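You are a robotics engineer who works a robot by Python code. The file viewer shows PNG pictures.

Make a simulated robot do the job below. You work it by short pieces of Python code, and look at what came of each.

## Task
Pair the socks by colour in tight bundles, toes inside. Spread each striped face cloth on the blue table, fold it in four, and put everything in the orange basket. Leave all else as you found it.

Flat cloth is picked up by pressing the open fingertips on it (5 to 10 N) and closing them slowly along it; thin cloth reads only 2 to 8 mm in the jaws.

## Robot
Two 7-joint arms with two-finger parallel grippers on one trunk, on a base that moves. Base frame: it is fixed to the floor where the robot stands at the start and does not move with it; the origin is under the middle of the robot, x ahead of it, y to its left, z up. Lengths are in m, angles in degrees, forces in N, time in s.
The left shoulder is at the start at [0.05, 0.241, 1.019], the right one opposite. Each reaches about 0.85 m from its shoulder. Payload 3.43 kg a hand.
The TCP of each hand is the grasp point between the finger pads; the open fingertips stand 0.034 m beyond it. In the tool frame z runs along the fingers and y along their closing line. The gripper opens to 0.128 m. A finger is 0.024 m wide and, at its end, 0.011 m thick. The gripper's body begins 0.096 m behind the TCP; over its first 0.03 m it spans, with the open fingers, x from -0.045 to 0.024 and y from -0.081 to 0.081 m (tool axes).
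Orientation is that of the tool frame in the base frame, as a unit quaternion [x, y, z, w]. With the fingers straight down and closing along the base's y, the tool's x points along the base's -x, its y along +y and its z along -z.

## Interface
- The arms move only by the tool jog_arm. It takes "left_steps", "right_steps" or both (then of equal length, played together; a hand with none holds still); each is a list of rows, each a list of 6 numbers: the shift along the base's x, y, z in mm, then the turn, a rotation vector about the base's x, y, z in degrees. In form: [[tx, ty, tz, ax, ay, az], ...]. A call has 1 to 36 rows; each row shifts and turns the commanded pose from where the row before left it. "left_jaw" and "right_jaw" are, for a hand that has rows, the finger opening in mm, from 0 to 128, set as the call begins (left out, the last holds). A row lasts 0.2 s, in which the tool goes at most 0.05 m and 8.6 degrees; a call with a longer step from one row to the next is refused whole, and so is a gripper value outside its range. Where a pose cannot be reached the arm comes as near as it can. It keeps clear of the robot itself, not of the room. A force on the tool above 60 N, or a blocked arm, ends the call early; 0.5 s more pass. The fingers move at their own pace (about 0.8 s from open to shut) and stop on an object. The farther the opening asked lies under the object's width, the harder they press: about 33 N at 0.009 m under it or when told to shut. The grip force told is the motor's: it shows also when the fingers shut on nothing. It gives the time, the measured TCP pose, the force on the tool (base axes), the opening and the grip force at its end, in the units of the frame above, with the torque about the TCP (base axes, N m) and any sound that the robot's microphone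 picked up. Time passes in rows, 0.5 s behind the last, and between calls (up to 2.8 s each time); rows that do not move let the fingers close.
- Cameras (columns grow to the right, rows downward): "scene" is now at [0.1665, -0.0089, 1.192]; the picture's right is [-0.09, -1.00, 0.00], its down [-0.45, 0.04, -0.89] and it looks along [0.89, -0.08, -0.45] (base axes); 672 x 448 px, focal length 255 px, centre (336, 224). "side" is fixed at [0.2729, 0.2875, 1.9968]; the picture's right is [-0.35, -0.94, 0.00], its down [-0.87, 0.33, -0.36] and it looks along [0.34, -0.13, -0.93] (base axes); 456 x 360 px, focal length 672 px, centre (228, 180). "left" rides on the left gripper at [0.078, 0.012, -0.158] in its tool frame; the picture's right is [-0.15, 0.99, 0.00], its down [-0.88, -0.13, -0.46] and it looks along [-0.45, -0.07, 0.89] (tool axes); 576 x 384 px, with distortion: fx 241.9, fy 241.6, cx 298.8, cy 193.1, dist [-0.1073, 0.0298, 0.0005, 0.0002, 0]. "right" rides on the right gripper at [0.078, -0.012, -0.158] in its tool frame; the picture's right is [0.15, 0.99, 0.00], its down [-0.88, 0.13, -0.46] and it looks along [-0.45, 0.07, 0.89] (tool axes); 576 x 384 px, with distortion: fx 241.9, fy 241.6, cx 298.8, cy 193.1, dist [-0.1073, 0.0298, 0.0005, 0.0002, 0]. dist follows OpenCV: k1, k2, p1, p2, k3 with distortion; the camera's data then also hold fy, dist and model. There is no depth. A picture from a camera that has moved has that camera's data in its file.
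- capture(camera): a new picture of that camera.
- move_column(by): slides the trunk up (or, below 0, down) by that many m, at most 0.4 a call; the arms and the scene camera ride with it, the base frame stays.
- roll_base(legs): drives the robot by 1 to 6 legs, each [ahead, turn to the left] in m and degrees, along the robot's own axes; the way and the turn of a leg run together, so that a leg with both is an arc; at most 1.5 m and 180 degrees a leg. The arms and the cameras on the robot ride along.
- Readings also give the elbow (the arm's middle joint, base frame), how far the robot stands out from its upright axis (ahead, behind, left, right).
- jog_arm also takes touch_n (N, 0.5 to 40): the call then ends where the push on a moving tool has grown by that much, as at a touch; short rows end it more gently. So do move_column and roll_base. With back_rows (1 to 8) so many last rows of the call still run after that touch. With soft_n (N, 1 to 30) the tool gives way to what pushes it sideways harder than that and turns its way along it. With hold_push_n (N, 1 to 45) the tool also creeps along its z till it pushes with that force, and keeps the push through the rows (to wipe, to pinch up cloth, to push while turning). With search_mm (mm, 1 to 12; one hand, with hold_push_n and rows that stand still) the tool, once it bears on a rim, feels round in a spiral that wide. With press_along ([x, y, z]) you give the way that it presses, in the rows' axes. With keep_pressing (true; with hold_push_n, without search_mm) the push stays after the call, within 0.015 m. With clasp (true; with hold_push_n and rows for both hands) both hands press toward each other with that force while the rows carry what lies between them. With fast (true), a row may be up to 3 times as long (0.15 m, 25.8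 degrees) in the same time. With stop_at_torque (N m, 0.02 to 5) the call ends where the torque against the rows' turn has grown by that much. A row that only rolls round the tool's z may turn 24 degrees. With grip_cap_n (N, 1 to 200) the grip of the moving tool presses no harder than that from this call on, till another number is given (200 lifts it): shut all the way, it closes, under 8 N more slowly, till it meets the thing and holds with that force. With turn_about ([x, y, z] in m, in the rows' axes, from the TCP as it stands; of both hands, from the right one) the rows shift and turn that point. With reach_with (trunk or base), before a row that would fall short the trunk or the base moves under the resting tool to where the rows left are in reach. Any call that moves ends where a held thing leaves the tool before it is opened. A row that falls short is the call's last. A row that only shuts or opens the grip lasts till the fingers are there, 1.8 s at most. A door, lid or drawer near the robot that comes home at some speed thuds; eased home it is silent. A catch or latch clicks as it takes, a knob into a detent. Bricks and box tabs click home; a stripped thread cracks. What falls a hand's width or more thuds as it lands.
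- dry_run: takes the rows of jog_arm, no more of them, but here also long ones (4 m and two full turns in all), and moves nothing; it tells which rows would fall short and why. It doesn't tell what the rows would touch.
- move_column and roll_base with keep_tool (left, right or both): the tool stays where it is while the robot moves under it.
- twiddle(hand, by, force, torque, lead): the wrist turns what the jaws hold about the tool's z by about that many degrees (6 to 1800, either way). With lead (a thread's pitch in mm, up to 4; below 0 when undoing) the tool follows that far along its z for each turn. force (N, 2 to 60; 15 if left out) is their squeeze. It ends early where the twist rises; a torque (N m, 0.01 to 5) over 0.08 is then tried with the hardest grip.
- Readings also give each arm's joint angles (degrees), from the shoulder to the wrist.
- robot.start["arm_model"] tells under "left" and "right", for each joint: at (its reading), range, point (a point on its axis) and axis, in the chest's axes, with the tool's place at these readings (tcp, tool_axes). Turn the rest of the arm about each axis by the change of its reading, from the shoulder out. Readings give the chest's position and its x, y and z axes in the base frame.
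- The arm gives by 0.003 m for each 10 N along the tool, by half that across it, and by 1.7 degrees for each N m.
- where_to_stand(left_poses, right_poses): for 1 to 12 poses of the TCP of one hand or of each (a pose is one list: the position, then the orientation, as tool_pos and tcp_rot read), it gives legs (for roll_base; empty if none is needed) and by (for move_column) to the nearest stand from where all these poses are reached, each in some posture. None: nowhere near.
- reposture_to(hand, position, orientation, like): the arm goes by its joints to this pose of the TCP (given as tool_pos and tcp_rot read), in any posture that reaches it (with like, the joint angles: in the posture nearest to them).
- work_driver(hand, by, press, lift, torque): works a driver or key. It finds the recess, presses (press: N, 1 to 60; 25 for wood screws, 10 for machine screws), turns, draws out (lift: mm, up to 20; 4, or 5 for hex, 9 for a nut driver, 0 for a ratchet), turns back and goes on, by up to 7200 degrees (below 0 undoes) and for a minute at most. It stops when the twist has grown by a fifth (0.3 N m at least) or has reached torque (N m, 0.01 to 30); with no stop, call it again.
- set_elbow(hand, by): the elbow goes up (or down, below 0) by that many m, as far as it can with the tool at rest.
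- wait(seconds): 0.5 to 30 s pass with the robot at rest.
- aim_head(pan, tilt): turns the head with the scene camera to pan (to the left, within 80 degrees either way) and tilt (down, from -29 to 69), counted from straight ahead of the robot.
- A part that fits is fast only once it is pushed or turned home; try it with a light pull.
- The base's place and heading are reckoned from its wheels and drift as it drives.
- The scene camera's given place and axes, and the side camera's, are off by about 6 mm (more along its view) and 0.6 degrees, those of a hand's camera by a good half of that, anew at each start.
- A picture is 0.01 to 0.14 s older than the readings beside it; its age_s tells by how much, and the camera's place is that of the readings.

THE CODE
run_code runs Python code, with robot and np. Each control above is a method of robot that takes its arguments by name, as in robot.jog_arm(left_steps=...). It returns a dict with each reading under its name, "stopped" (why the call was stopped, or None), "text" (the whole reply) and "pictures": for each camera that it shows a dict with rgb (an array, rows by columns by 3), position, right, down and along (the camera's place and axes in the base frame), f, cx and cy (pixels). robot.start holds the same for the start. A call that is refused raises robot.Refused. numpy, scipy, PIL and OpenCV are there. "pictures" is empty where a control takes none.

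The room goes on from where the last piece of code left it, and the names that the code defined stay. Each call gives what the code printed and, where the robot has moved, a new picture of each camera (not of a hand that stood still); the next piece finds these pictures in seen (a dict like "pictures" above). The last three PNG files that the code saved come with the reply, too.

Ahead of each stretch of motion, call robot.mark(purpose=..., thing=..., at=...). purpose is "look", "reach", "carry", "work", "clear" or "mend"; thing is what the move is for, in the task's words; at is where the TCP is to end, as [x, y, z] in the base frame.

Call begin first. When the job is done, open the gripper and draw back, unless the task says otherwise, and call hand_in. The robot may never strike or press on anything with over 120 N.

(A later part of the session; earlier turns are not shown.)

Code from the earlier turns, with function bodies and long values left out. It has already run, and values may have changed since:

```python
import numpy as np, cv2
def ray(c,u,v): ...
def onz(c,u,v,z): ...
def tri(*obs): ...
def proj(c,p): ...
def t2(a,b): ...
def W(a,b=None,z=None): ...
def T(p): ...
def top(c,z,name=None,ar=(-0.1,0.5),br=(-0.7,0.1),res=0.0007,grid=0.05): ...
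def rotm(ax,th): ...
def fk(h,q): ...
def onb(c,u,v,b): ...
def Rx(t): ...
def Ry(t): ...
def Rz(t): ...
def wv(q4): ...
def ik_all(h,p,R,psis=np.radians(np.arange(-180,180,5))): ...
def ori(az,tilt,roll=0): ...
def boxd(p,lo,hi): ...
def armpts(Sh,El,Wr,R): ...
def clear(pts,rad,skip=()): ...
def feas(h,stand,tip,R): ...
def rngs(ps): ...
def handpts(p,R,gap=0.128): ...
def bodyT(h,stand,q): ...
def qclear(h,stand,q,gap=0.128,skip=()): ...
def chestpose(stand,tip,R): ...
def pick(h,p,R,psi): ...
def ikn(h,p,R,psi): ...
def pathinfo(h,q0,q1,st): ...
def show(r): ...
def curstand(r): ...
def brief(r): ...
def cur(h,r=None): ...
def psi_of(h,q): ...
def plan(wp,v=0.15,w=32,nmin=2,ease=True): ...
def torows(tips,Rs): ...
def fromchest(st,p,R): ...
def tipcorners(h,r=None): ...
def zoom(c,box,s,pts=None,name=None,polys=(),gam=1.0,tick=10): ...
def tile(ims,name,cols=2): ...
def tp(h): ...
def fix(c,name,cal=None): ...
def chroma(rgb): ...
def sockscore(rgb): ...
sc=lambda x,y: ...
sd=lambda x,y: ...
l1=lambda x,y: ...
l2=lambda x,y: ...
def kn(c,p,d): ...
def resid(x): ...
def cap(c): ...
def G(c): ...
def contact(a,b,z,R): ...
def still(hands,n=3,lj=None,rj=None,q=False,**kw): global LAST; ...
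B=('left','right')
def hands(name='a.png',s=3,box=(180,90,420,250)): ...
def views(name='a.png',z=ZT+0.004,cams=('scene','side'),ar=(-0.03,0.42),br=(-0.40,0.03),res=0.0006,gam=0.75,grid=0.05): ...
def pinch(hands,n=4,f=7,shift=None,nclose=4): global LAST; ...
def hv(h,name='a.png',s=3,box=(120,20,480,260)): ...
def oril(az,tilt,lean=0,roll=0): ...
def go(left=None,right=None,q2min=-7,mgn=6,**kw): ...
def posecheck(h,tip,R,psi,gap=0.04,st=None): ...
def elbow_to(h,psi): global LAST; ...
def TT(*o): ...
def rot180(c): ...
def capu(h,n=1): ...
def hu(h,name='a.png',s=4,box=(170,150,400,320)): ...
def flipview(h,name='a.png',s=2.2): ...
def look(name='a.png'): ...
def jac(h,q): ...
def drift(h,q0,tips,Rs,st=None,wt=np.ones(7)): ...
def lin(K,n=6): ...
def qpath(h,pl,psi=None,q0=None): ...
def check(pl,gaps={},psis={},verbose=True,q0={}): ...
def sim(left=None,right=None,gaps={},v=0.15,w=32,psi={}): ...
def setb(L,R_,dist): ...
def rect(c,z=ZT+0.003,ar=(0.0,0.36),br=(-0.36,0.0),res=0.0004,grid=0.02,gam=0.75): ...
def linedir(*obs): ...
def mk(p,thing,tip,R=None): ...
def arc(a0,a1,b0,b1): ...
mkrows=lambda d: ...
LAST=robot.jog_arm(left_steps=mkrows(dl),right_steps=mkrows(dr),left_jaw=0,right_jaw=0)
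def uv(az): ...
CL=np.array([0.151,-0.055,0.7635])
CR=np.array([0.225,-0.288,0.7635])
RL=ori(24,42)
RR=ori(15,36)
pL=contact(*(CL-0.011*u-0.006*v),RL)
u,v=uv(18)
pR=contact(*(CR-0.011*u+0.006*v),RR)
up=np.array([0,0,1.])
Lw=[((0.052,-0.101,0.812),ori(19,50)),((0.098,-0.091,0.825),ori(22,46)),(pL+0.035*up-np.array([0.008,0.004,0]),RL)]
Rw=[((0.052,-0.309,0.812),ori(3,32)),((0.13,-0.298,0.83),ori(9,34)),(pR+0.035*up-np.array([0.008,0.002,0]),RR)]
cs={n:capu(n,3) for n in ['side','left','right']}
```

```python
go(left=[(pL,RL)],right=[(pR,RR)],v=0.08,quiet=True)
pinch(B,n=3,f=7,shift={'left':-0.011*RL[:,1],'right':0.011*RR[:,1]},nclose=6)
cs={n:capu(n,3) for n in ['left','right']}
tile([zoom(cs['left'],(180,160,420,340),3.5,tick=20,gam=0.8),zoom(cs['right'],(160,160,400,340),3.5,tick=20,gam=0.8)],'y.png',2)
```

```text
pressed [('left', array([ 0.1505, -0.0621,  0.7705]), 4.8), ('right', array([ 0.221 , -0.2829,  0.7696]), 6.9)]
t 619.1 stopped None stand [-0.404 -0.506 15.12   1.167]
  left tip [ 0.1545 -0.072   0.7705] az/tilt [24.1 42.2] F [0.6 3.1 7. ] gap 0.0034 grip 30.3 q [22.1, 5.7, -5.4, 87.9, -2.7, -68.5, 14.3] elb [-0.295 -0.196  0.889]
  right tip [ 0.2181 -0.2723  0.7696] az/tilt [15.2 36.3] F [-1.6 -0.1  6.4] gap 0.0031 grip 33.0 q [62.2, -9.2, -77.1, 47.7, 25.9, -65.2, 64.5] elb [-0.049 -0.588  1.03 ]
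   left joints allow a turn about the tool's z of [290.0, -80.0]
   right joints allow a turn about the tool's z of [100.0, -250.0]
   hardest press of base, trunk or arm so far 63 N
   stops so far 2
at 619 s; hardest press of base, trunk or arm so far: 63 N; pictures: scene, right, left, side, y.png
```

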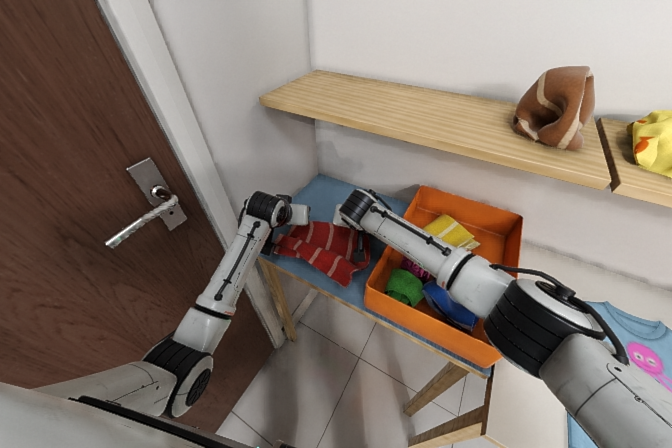

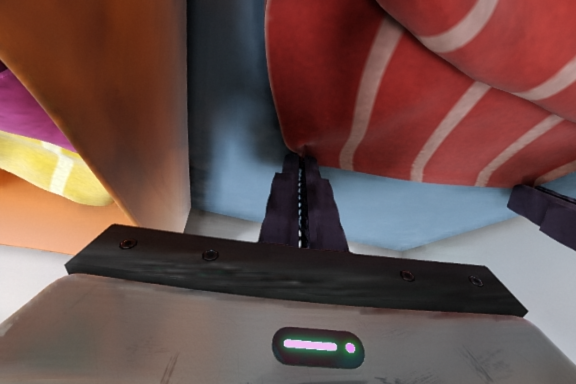

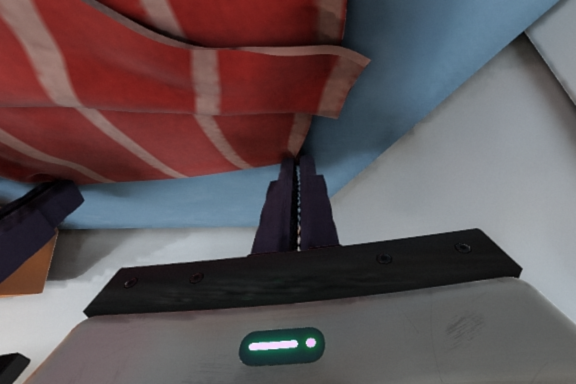

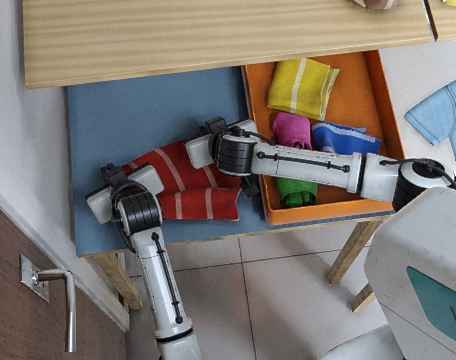

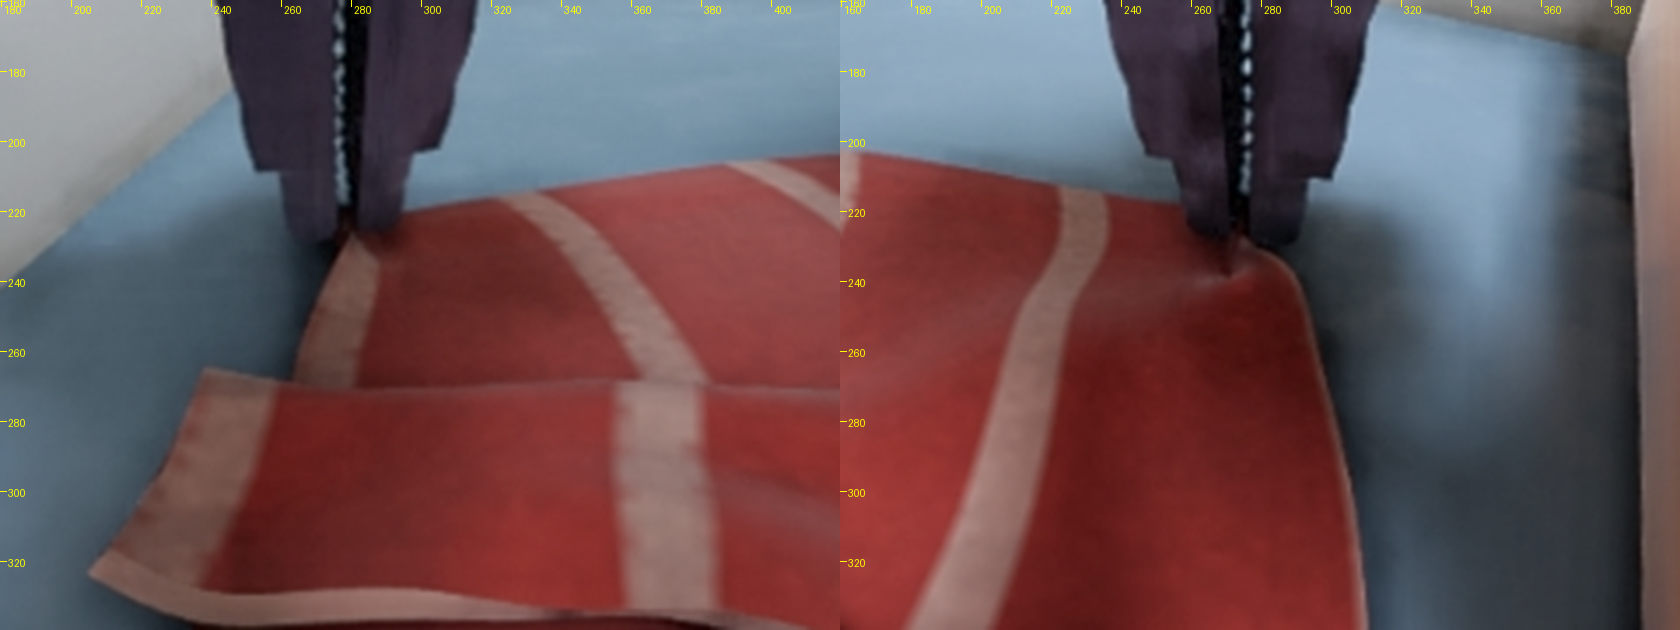

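```python
Lp=[(0.16,-0.076,0.81),(0.178,-0.086,0.90),(0.195,-0.092,0.975),(0.20,-0.095,1.022)]
Rp=setb(Lp,[(0.213,0,0.81),(0.205,0,0.90),(0.20,0,0.975),(0.20,0,1.022)],0.209)
Lo=[ori(23,44),ori(21,54),ori(19,64),ori(18,69)];Ro=[ori(15,39),ori(14,50),ori(13,62),ori(12,69)]
Lw1=list(zip(Lp,Lo));Rw1=list(zip(Rp,Ro));print(Rp)
Lp2=[(0.192,-0.096,1.0),(0.162,-0.099,0.957),(0.112,-0.102,0.905),(0.082,-0.103,0.873)]
Rp2=setb(Lp2,[(a,0,z) for a,_,z in Lp2],0.208)
Lw2=list(zip(Lp2,[ori(18,66),ori(17,61),ori(16,55),ori(16,51)]));Rw2=list(zip(Rp2,[ori(12,66),ori(11,60),ori(9,53),ori(8,48)]))
sim(Lw1,Rw1);print();sim(Lw1+Lw2,Rw1+Rw2);
```

```text
[(0.213, np.float64(-0.2781682467649161), 0.81), (0.205, np.float64(-0.2932486429388622), 0.9), (0.2, np.float64(-0.300940182827526), 0.975), (0.2, np.float64(-0.304), 1.022)]
  chk left rows 10 psi 8>9 arm 0.055 handle@2 hand 0.023 shelf@10 joint (28.7, 'q2', 5) q2min 6 qend [ 31.   6.  -7. 108.  -3. -70.  11.]
  chk right rows 10 psi 63>72 arm 0.056 bL@0 hand 0.018 bL@0 joint (13.8, 'q2', 0) q2min -9 qend [ 73.   4. -80.  94.   4. -93.  82.]
  hands apart 0.028

  chk left rows 17 psi 8>12 arm 0.052 handle@17 hand 0.016 handle@17 joint (23.8, 'q4', 17) q2min 6 qend [ 10.  11.  -3. 120.   6. -78.   9.]
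  chk right rows 17 psi 63>61 arm 0.056 bL@0 hand 0.018 bL@0 joint (11.1, 'q6', 17) q2min -9 qend [  59.   -2.  -82.   95.   10. -104.   89.]
  hands apart 0.027
at 619 s; hardest press of base, trunk or arm so far: 63 N; pictures: none, as the robot has not moved
```

```python
mk('work','red face cloth',Lw1[-1][0],Lw1[-1][1])
go(left=Lw1,right=Rw1,v=0.13,hold=2)
cs={n:capu(n,3) for n in ['scene','side','left','right']}
tile([zoom(cs['scene'],(220,120,440,320),3.3,tick=20),zoom(cs['side'],(60,60,300,280),3,tick=20),zoom(cs['left'],(100,120,576,384),1.6,tick=40,gam=0.8),zoom(cs['right'],(0,120,476,384),1.6,tick=40,gam=0.8)],'y.png',2)
```

```text
chk left rows 11 psi 8>9 arm 0.055 handle@2 hand 0.023 shelf@11 joint (28.7, 'q2', 6) q2min 6 qend [ 31.   6.  -7. 108.  -3. -70.  11.]
  chk right rows 11 psi 63>72 arm 0.056 bL@0 hand 0.018 bL@0 joint (13.8, 'q2', 0) q2min -9 qend [ 73.   4. -80.  94.   4. -93.  82.]
  hands apart 0.028
t 621.7 stopped None stand [-0.403 -0.505 15.12   1.168]
  left tip [ 0.2    -0.0949  1.0196] az/tilt [18.1 69. ] F [-0.6  0.6  1.1] gap 0.0034 grip 29.6 q [30.2, 5.9, -7.3, 107.9, -2.9, -69.2, 11.6] elb [-0.259 -0.186  0.911]
  right tip [ 0.2006 -0.3048  1.0183] az/tilt [12.  68.8] F [ 1.3  1.5 -3. ] gap 0.0031 grip 32.8 q [72.1, 4.5, -80.5, 93.9, 3.5, -92.7, 81.7] elb [-0.004 -0.653  1.076]
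   left joints allow a turn about the tool's z of [290.0, -60.0]
   right joints allow a turn about the tool's z of [130.0, -240.0]
   hardest press of base, trunk or arm so far 63 N
   stops so far 2
  psi [9, 72]
at 625 s; hardest press of base, trunk or arm so far: 63 N; pictures: scene, right, left, side, y.png
```

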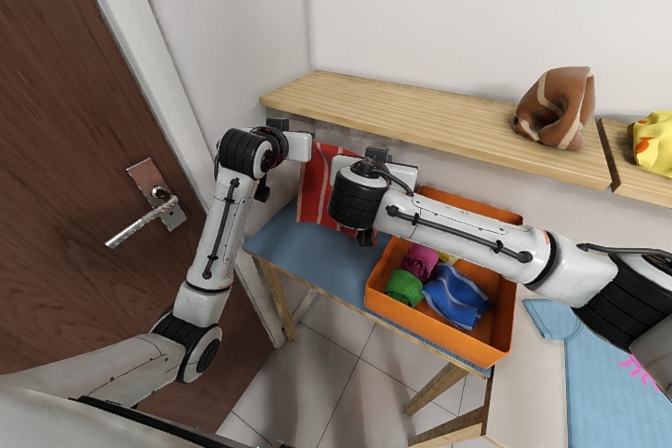

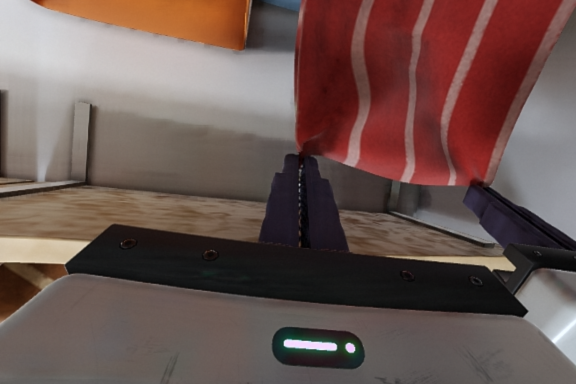

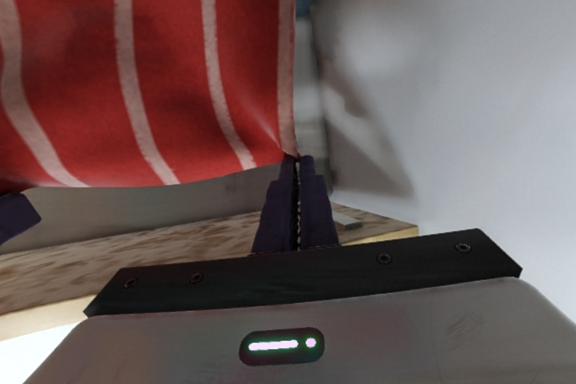

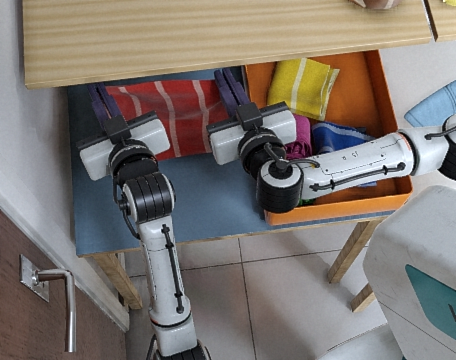

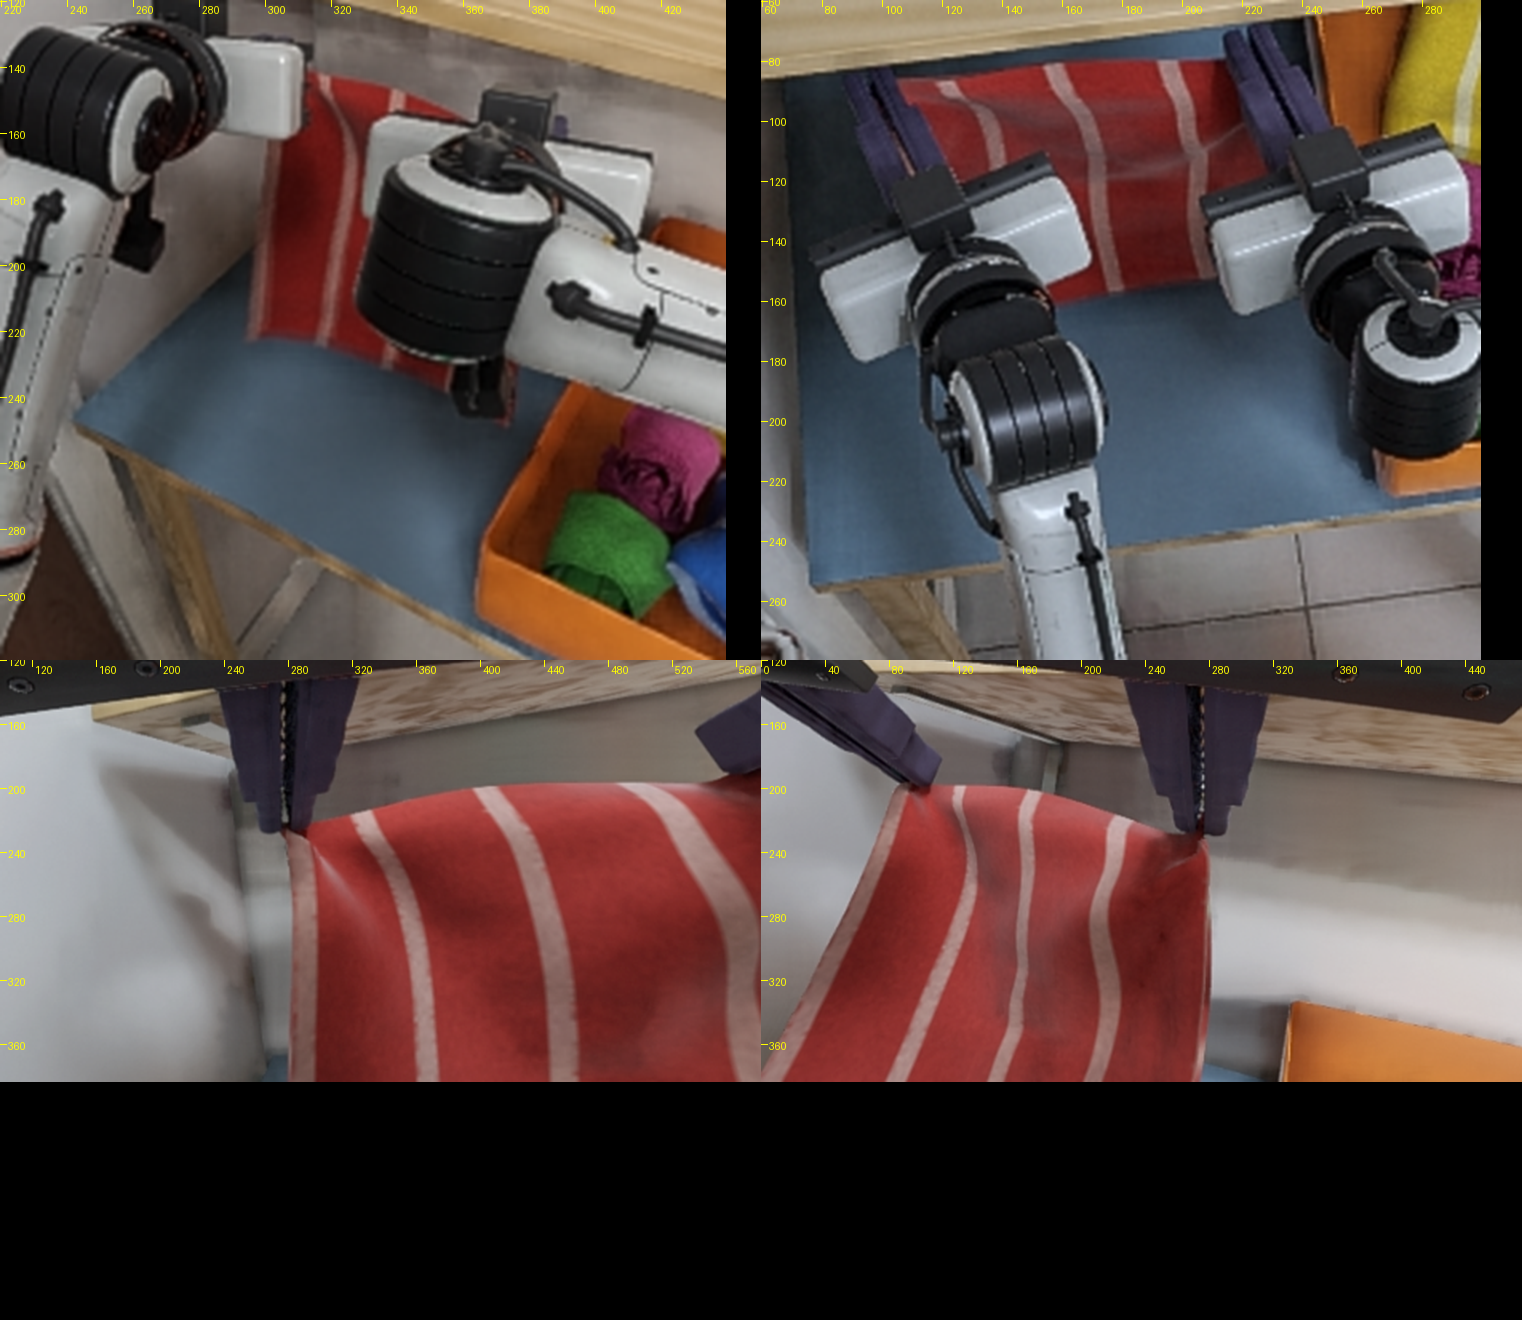

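```python
c=cs['scene']
for (u,v) in [(294,223),(318,224),(337,231),(374,248)]:
    print([T(onz(c,u,v,z)).round(3) for z in (0.765,0.78,0.795)])
c=cs['side']
for (u,v) in [(160,161),(177,157),(206,152)]:
    print([T(onz(c,u,v,z)).round(3) for z in (0.765,0.78,0.795)])
print(TT((cs['scene'],337,231),(cs['side'],177,157)))
```

```text
[array([ 0.137, -0.077,  0.765]), array([ 0.127, -0.087,  0.78 ]), array([ 0.116, -0.098,  0.795])]
[array([ 0.169, -0.141,  0.765]), array([ 0.158, -0.15 ,  0.78 ]), array([ 0.146, -0.158,  0.795])]
[array([ 0.173, -0.204,  0.765]), array([ 0.161, -0.211,  0.78 ]), array([ 0.149, -0.218,  0.795])]
[array([ 0.169, -0.322,  0.765]), array([ 0.157, -0.326,  0.78 ]), array([ 0.145, -0.329,  0.795])]
[array([ 0.165, -0.174,  0.765]), array([ 0.158, -0.175,  0.78 ]), array([ 0.152, -0.176,  0.795])]
[array([ 0.169, -0.209,  0.765]), array([ 0.162, -0.209,  0.78 ]), array([ 0.156, -0.209,  0.795])]
[array([ 0.172, -0.267,  0.765]), array([ 0.166, -0.267,  0.78 ]), array([ 0.159, -0.267,  0.795])]
(array([ 0.1643, -0.209 ,  0.776 ]), [0.0002, 0.0002])
at 625 s; hardest press of base, trunk or arm so far: 63 N; pictures: none, as the robot has not moved
```

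```python
Lp2=[(0.197,-0.096,1.0),(0.163,-0.099,0.972),(0.128,-0.103,0.936)]
Rp2=setb(Lp2,[(a,0,z) for a,_,z in Lp2],0.21)
Lw2=list(zip(Lp2,[ori(18,72),ori(18,70),ori(18,63)]));Rw2=list(zip(Rp2,[ori(12,71),ori(11,68),ori(10,59)]))
mk('work','red face cloth',Lw2[-1][0],Lw2[-1][1])
go(left=Lw2,right=Rw2,v=0.09)
cs={n:capu(n,3) for n in ['scene','side','left','right']}
tile([zoom(cs['scene'],(220,140,440,320),3.5,tick=20),zoom(cs['side'],(60,80,300,280),3.2,tick=20),zoom(cs['left'],(100,120,576,384),1.6,tick=40,gam=0.8),zoom(cs['right'],(0,120,476,384),1.6,tick=40,gam=0.8)],'y.png',2)
```

```text
chk left rows 8 psi 9>10 arm 0.062 handle@0 hand 0.025 shelf@0 joint (25.3, 'q4', 8) q2min 6 qend [ 14.   8.  -6. 119.  -2. -70.  12.]
  chk right rows 8 psi 72>66 arm 0.101 shelf@0 hand 0.027 shelf@0 joint (13.2, 'q6', 8) q2min 2 qend [  64.    2.  -83.   98.    5. -102.   86.]
  hands apart 0.025
t 627.3 stopped None stand [-0.403 -0.505 15.12   1.167]
  left tip [ 0.128  -0.1024  0.9358] az/tilt [18.3 63.1] F [0.4 2.7 2.7] gap 0.0034 grip 30.0 q [14.1, 8.1, -5.9, 118.7, -2.0, -69.8, 12.1] elb [-0.338 -0.195  0.874]
  right tip [ 0.1277 -0.3121  0.9356] az/tilt [ 9.7 59.2] F [-0.4  2.  -1.4] gap 0.0031 grip 33.1 q [63.6, 1.2, -82.7, 98.1, 4.0, -102.0, 85.6] elb [-0.026 -0.639  1.032]
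   left joints allow a turn about the tool's z of [290.0, -30.0]
   right joints allow a turn about the tool's z of [120.0, -240.0]
   hardest press of base, trunk or arm so far 63 N
   stops so far 2
  psi [10, 66]
at 628 s; hardest press of base, trunk or arm so far: 63 N; pictures: scene, right, left, side, y.png
```

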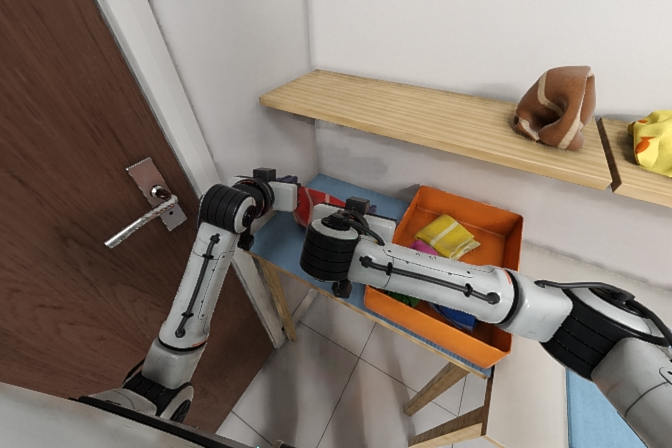

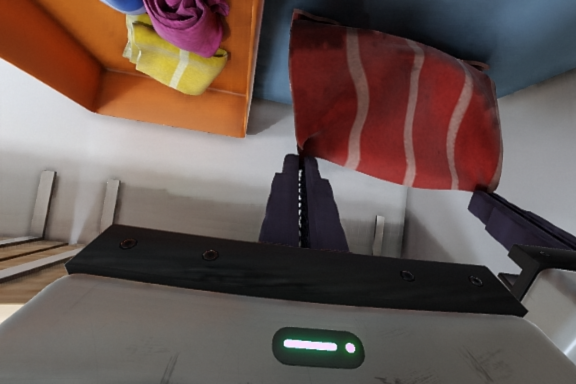

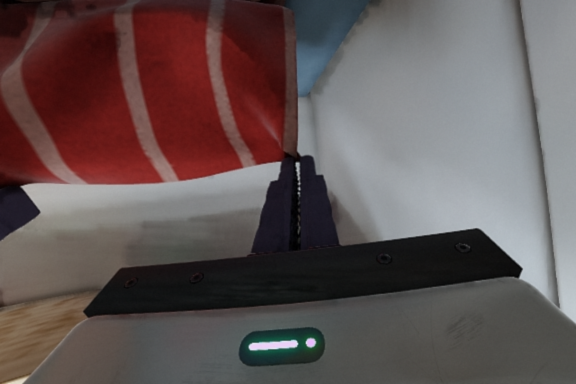

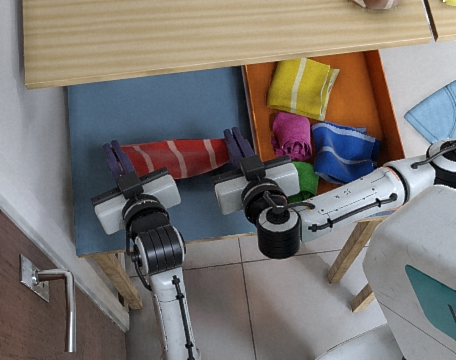

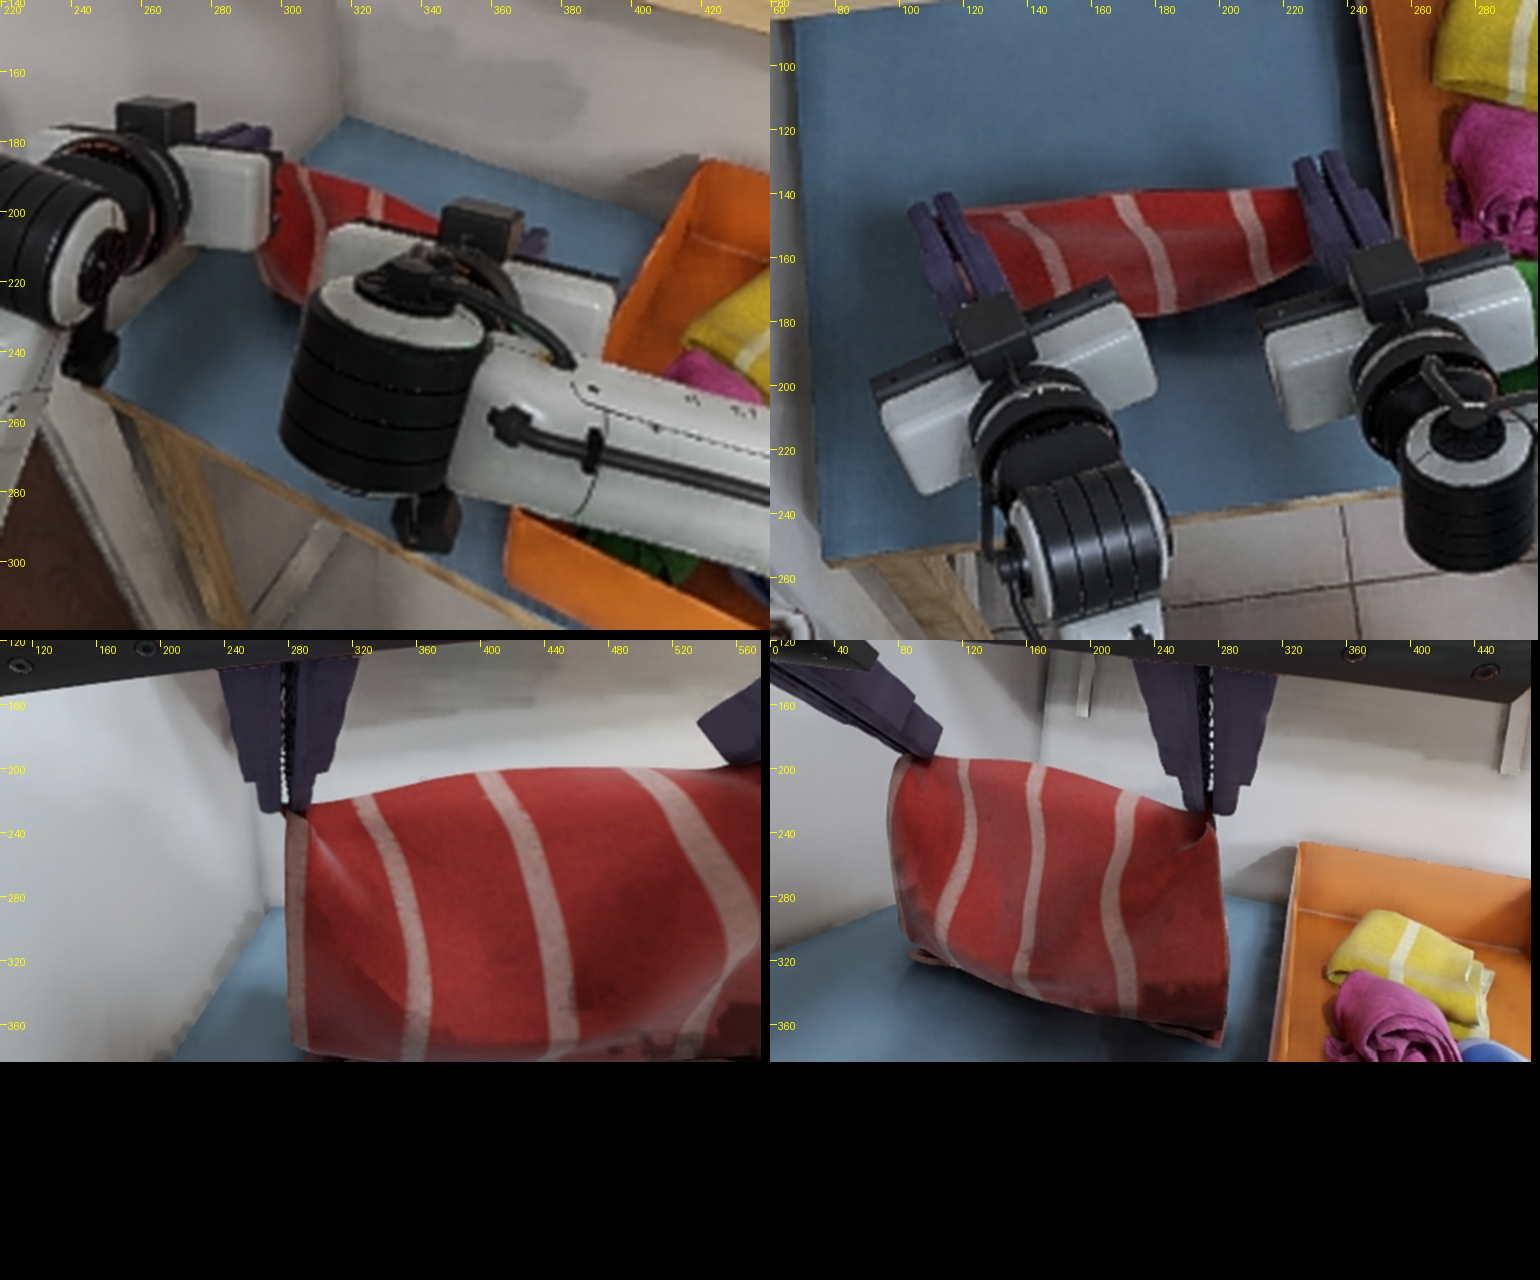

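```python
cs={n:capu(n,5) for n in ['scene','side','left','right']}
tile([zoom(cs['right'],(60,260,190,370),6,tick=10,gam=0.55),zoom(cs['right'],(180,290,310,384),6,tick=10,gam=0.55),zoom(cs['left'],(260,320,576,384),2.5,tick=20,gam=0.55),zoom(cs['scene'],(280,180,330,240),10,tick=10,gam=0.7)],'y.png',2)
c=cs['right']
for u,v in [(88,318),(280,372),(240,360),(110,324)]: print(T(onz(c,u,v,0.763)).round(3))
```

```text
[ 0.136 -0.089  0.763]
[ 0.159 -0.33   0.763]
[ 0.158 -0.285  0.763]
[ 0.141 -0.12   0.763]
at 628 s; hardest press of base, trunk or arm so far: 63 N; pictures: y.png
```

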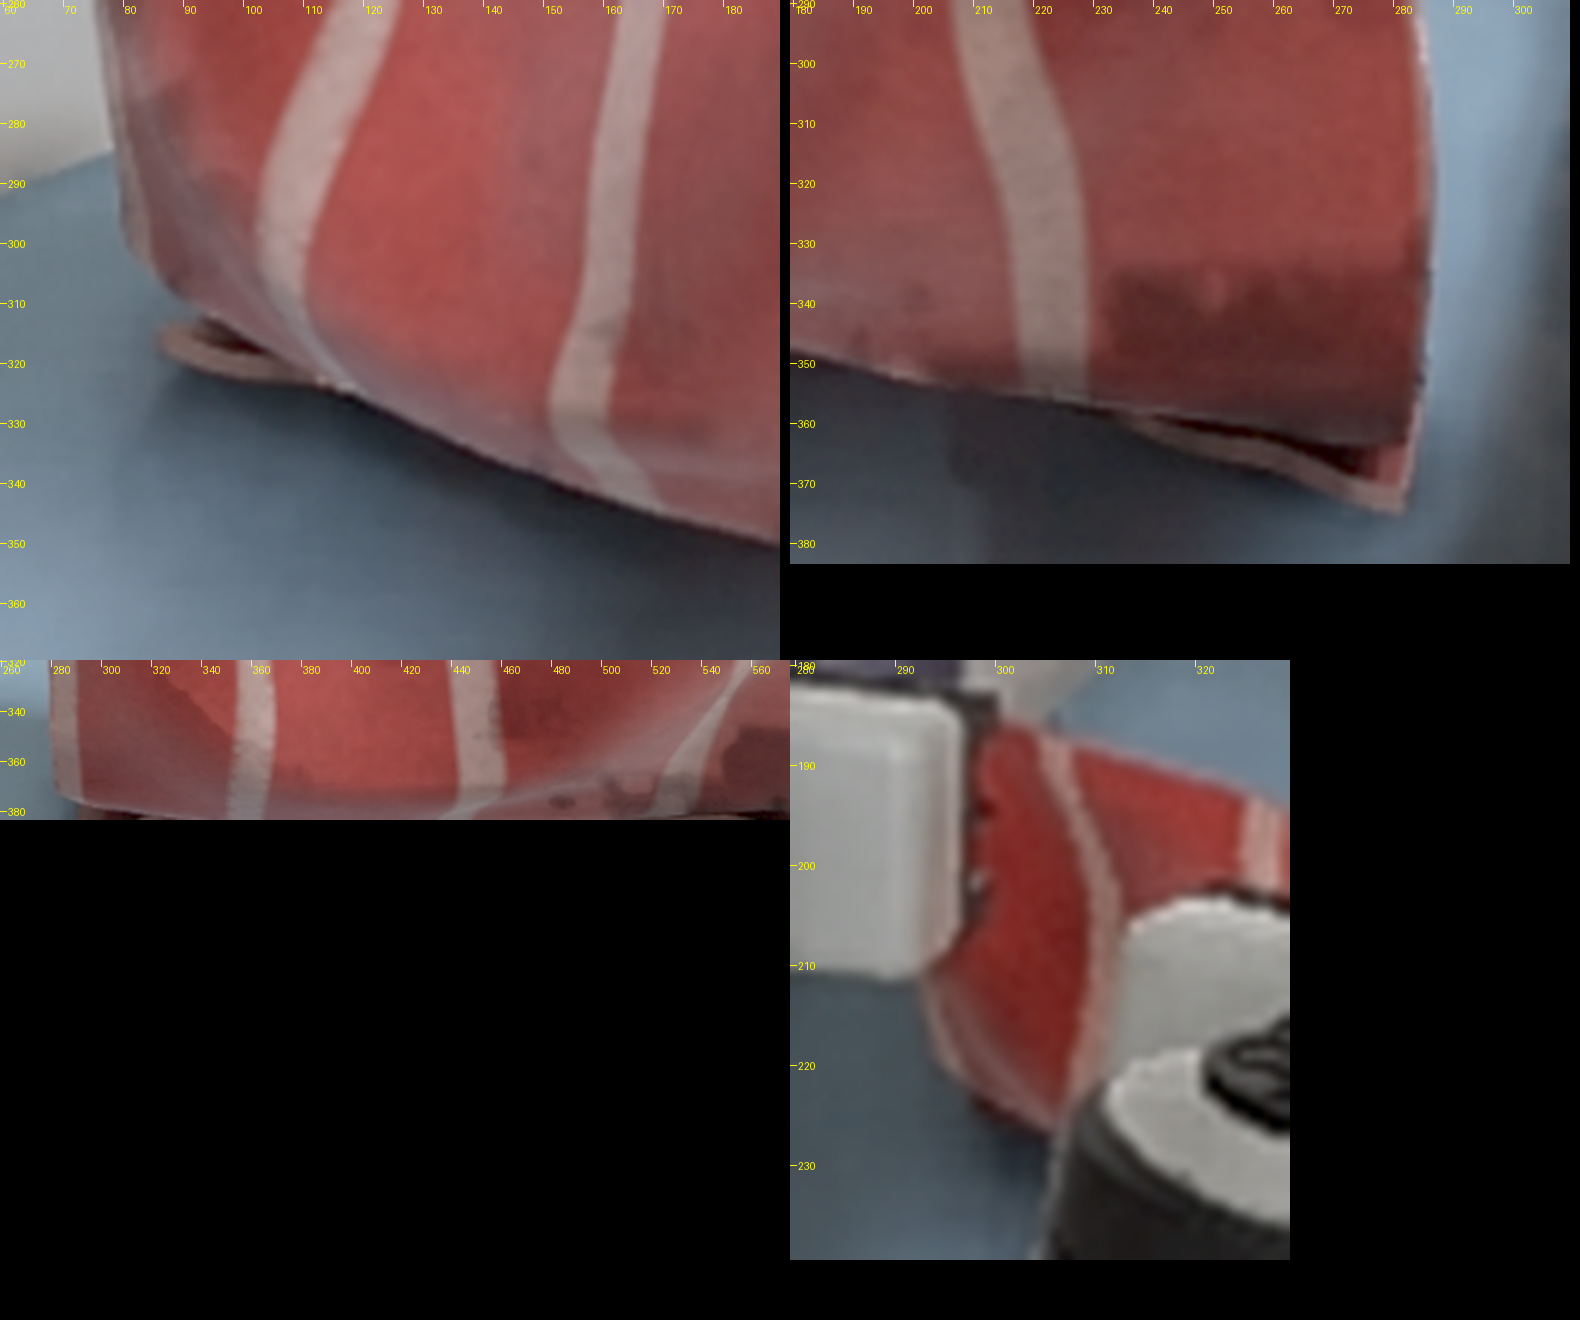

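```python
Lp3=[(0.12,-0.104,0.986)]
Rp3=setb(Lp3,[(0.125,0,0.984)],0.21)
Lw3=list(zip(Lp3,[ori(23,66)]));Rw3=list(zip(Rp3,[ori(13,63)]))
sim(Lw3,Rw3)
mk('mend','red face cloth',Lw3[-1][0],Lw3[-1][1])
go(left=Lw3,right=Rw3,v=0.08,quiet=True,hold=1);brief(LAST)
cs={n:capu(n,3) for n in ['scene','side','left','right']}
tile([zoom(cs['scene'],(220,140,440,320),3.5,tick=20,gam=0.8),zoom(cs['side'],(60,80,300,280),3.2,tick=20),zoom(cs['left'],(100,120,576,384),1.6,tick=40,gam=0.7),zoom(cs['right'],(0,120,476,384),1.6,tick=40,gam=0.7)],'y.png',2)
```

```text
chk left rows 3 psi 10>7 arm 0.069 handle@0 hand 0.040 handle@0 joint (20.5, 'q4', 3) q2min 5 qend [ 18.   5.  -8. 123. -10. -77.  15.]
  chk right rows 3 psi 66>68 arm 0.112 bF@0 hand 0.087 shelf@3 joint (11.3, 'q6', 3) q2min 1 qend [  67.    3.  -81.  104.    4. -104.   83.]
  hands apart 0.022
t 629.1 stopped None stand [-0.403 -0.505 15.12   1.167]
  left tip [ 0.1201 -0.1043  0.987 ] az/tilt [22.6 65.8] F [0.2 1.4 2.5] gap 0.0034 grip 29.8 q [18.0, 5.3, -7.6, 123.5, -9.0, -77.0, 14.2] elb [-0.314 -0.205  0.88 ]
  right tip [ 0.1252 -0.3141  0.9847] az/tilt [12.8 62.7] F [ 0.4  2.4 -3.2] gap 0.0031 grip 32.8 q [67.6, 3.0, -81.1, 104.1, 5.2, -103.9, 83.2] elb [-0.015 -0.647  1.052]
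   left joints allow a turn about the tool's z of [290.0, -40.0]
   right joints allow a turn about the tool's z of [130.0, -240.0]
   hardest press of base, trunk or arm so far 63 N
   stops so far 2
at 630 s; hardest press of base, trunk or arm so far: 63 N; pictures: scene, right, left, side, y.png
```

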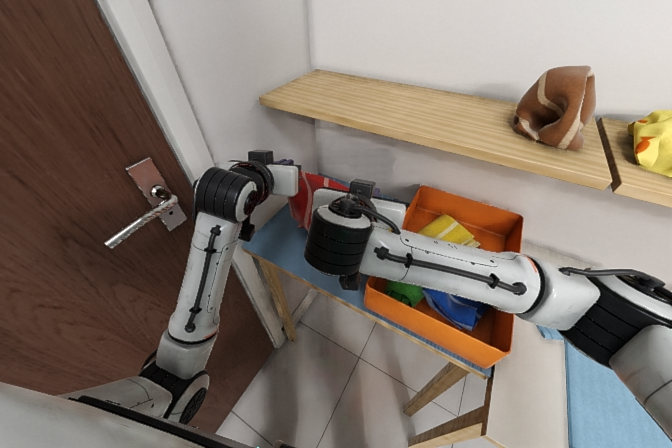

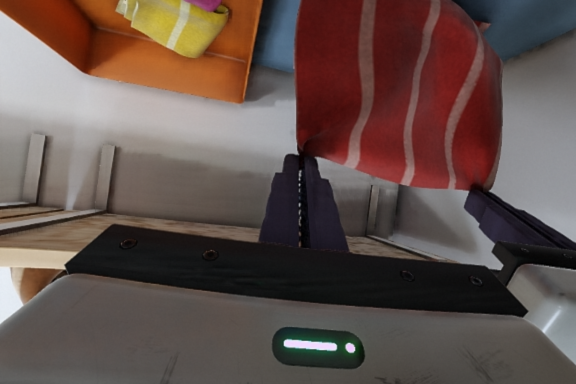

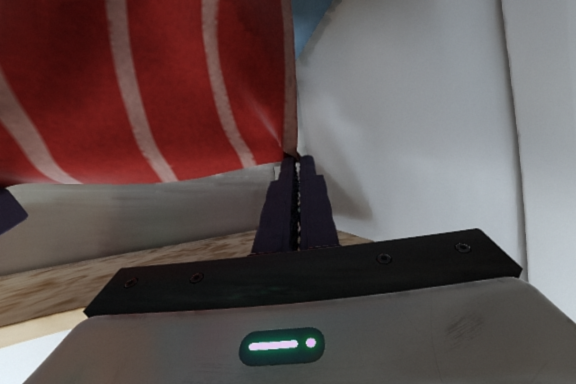

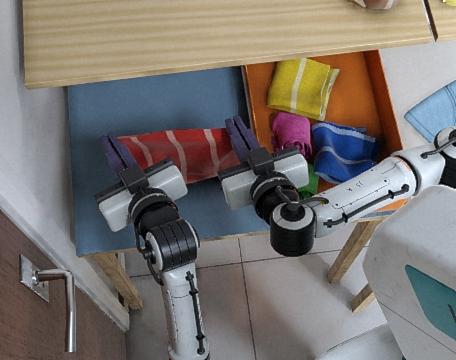

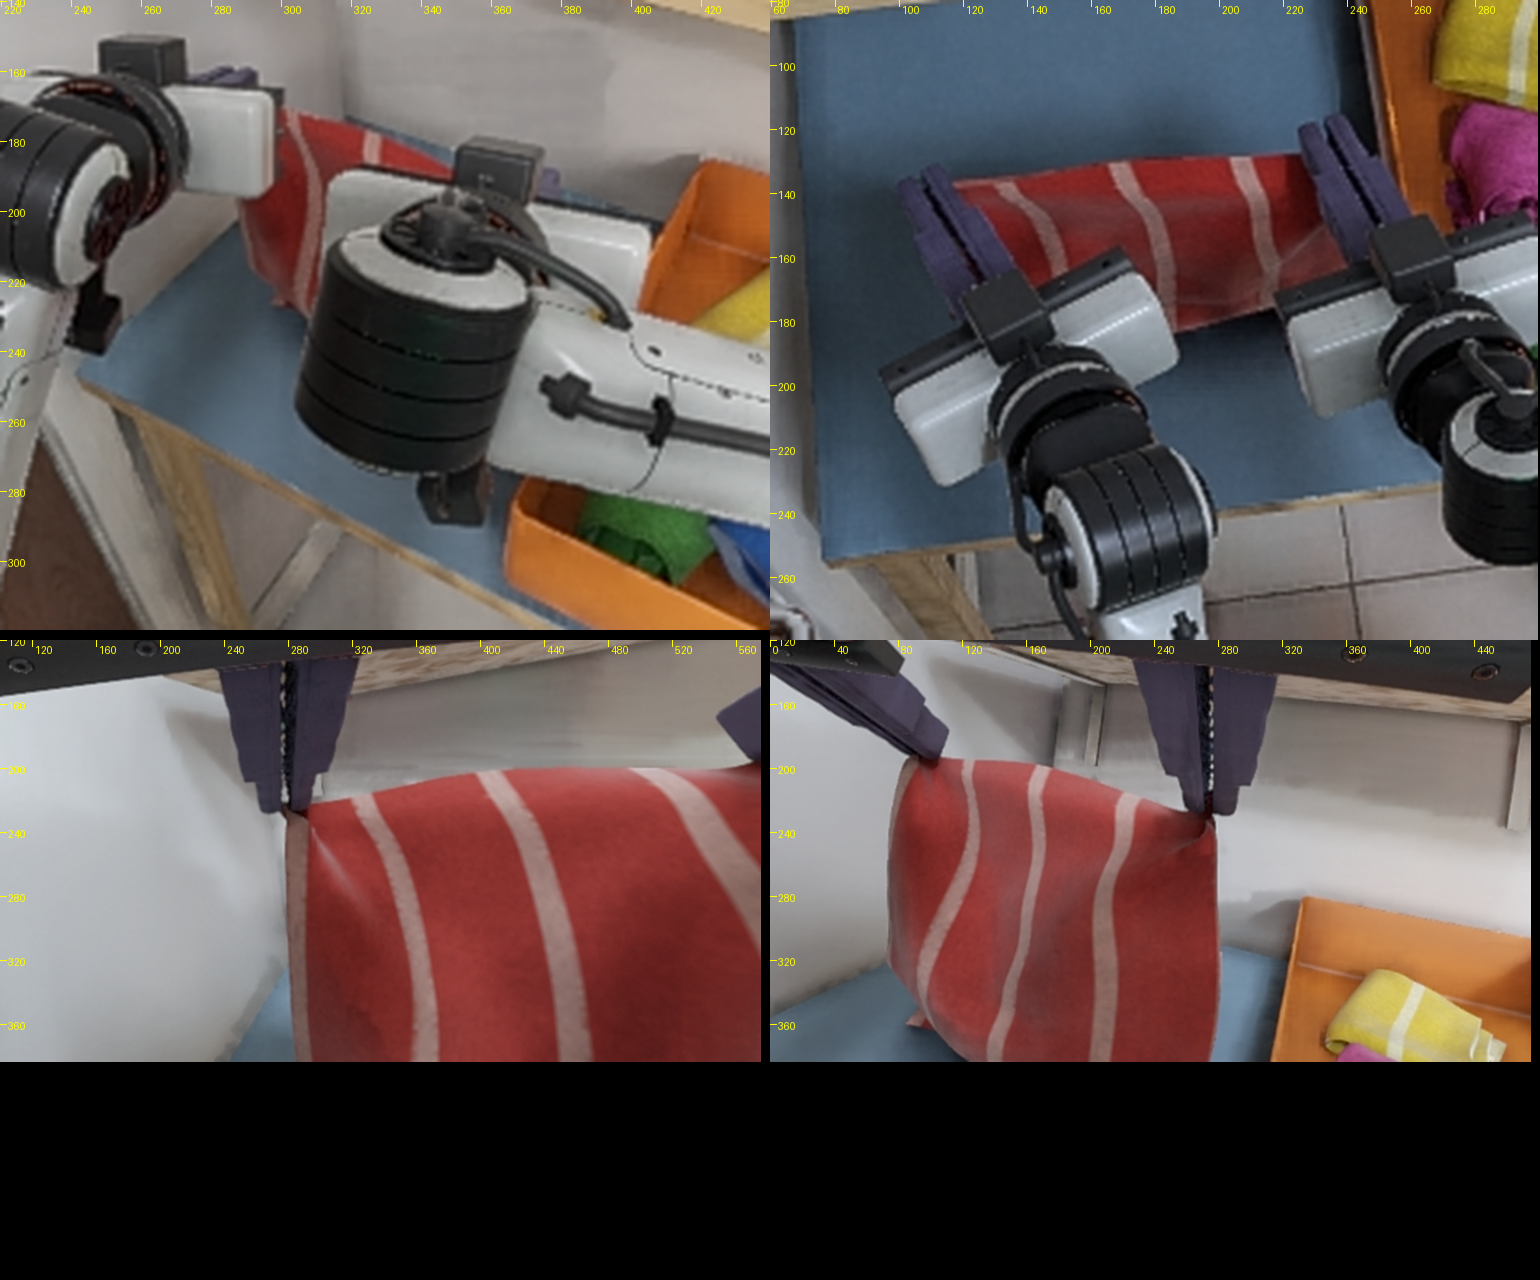

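```python
cs={n:capu(n,6) for n in ['scene','side','left','right']}
tile([zoom(cs['right'],(60,290,160,384),8,tick=10,gam=0.55),zoom(cs['scene'],(280,190,330,245),14,tick=5,gam=0.7),zoom(cs['side'],(170,150,240,200),10,tick=10,gam=0.6)],'y.png',2)
print(TT((cs['right'],85,359),(cs['scene'],297,226)))
print(TT((cs['right'],75,320),(cs['scene'],291,216)))
for u,v in [(190,182),(200,180),(215,176)]: print([T(onz(cs['side'],u,v,z)).round(3) for z in (0.765,0.80,0.84)])
```

```text
(array([ 0.1287, -0.0939,  0.7669]), [0.0009, 0.0009])
(array([ 0.1098, -0.0971,  0.8268]), [0.0004, 0.0004])
[array([ 0.112, -0.229,  0.765]), array([ 0.099, -0.229,  0.8  ]), array([ 0.084, -0.23 ,  0.84 ])]
[array([ 0.114, -0.249,  0.765]), array([ 0.101, -0.249,  0.8  ]), array([ 0.085, -0.248,  0.84 ])]
[array([ 0.119, -0.279,  0.765]), array([ 0.105, -0.278,  0.8  ]), array([ 0.09 , -0.277,  0.84 ])]
at 630 s; hardest press of base, trunk or arm so far: 63 N; pictures: y.png
```

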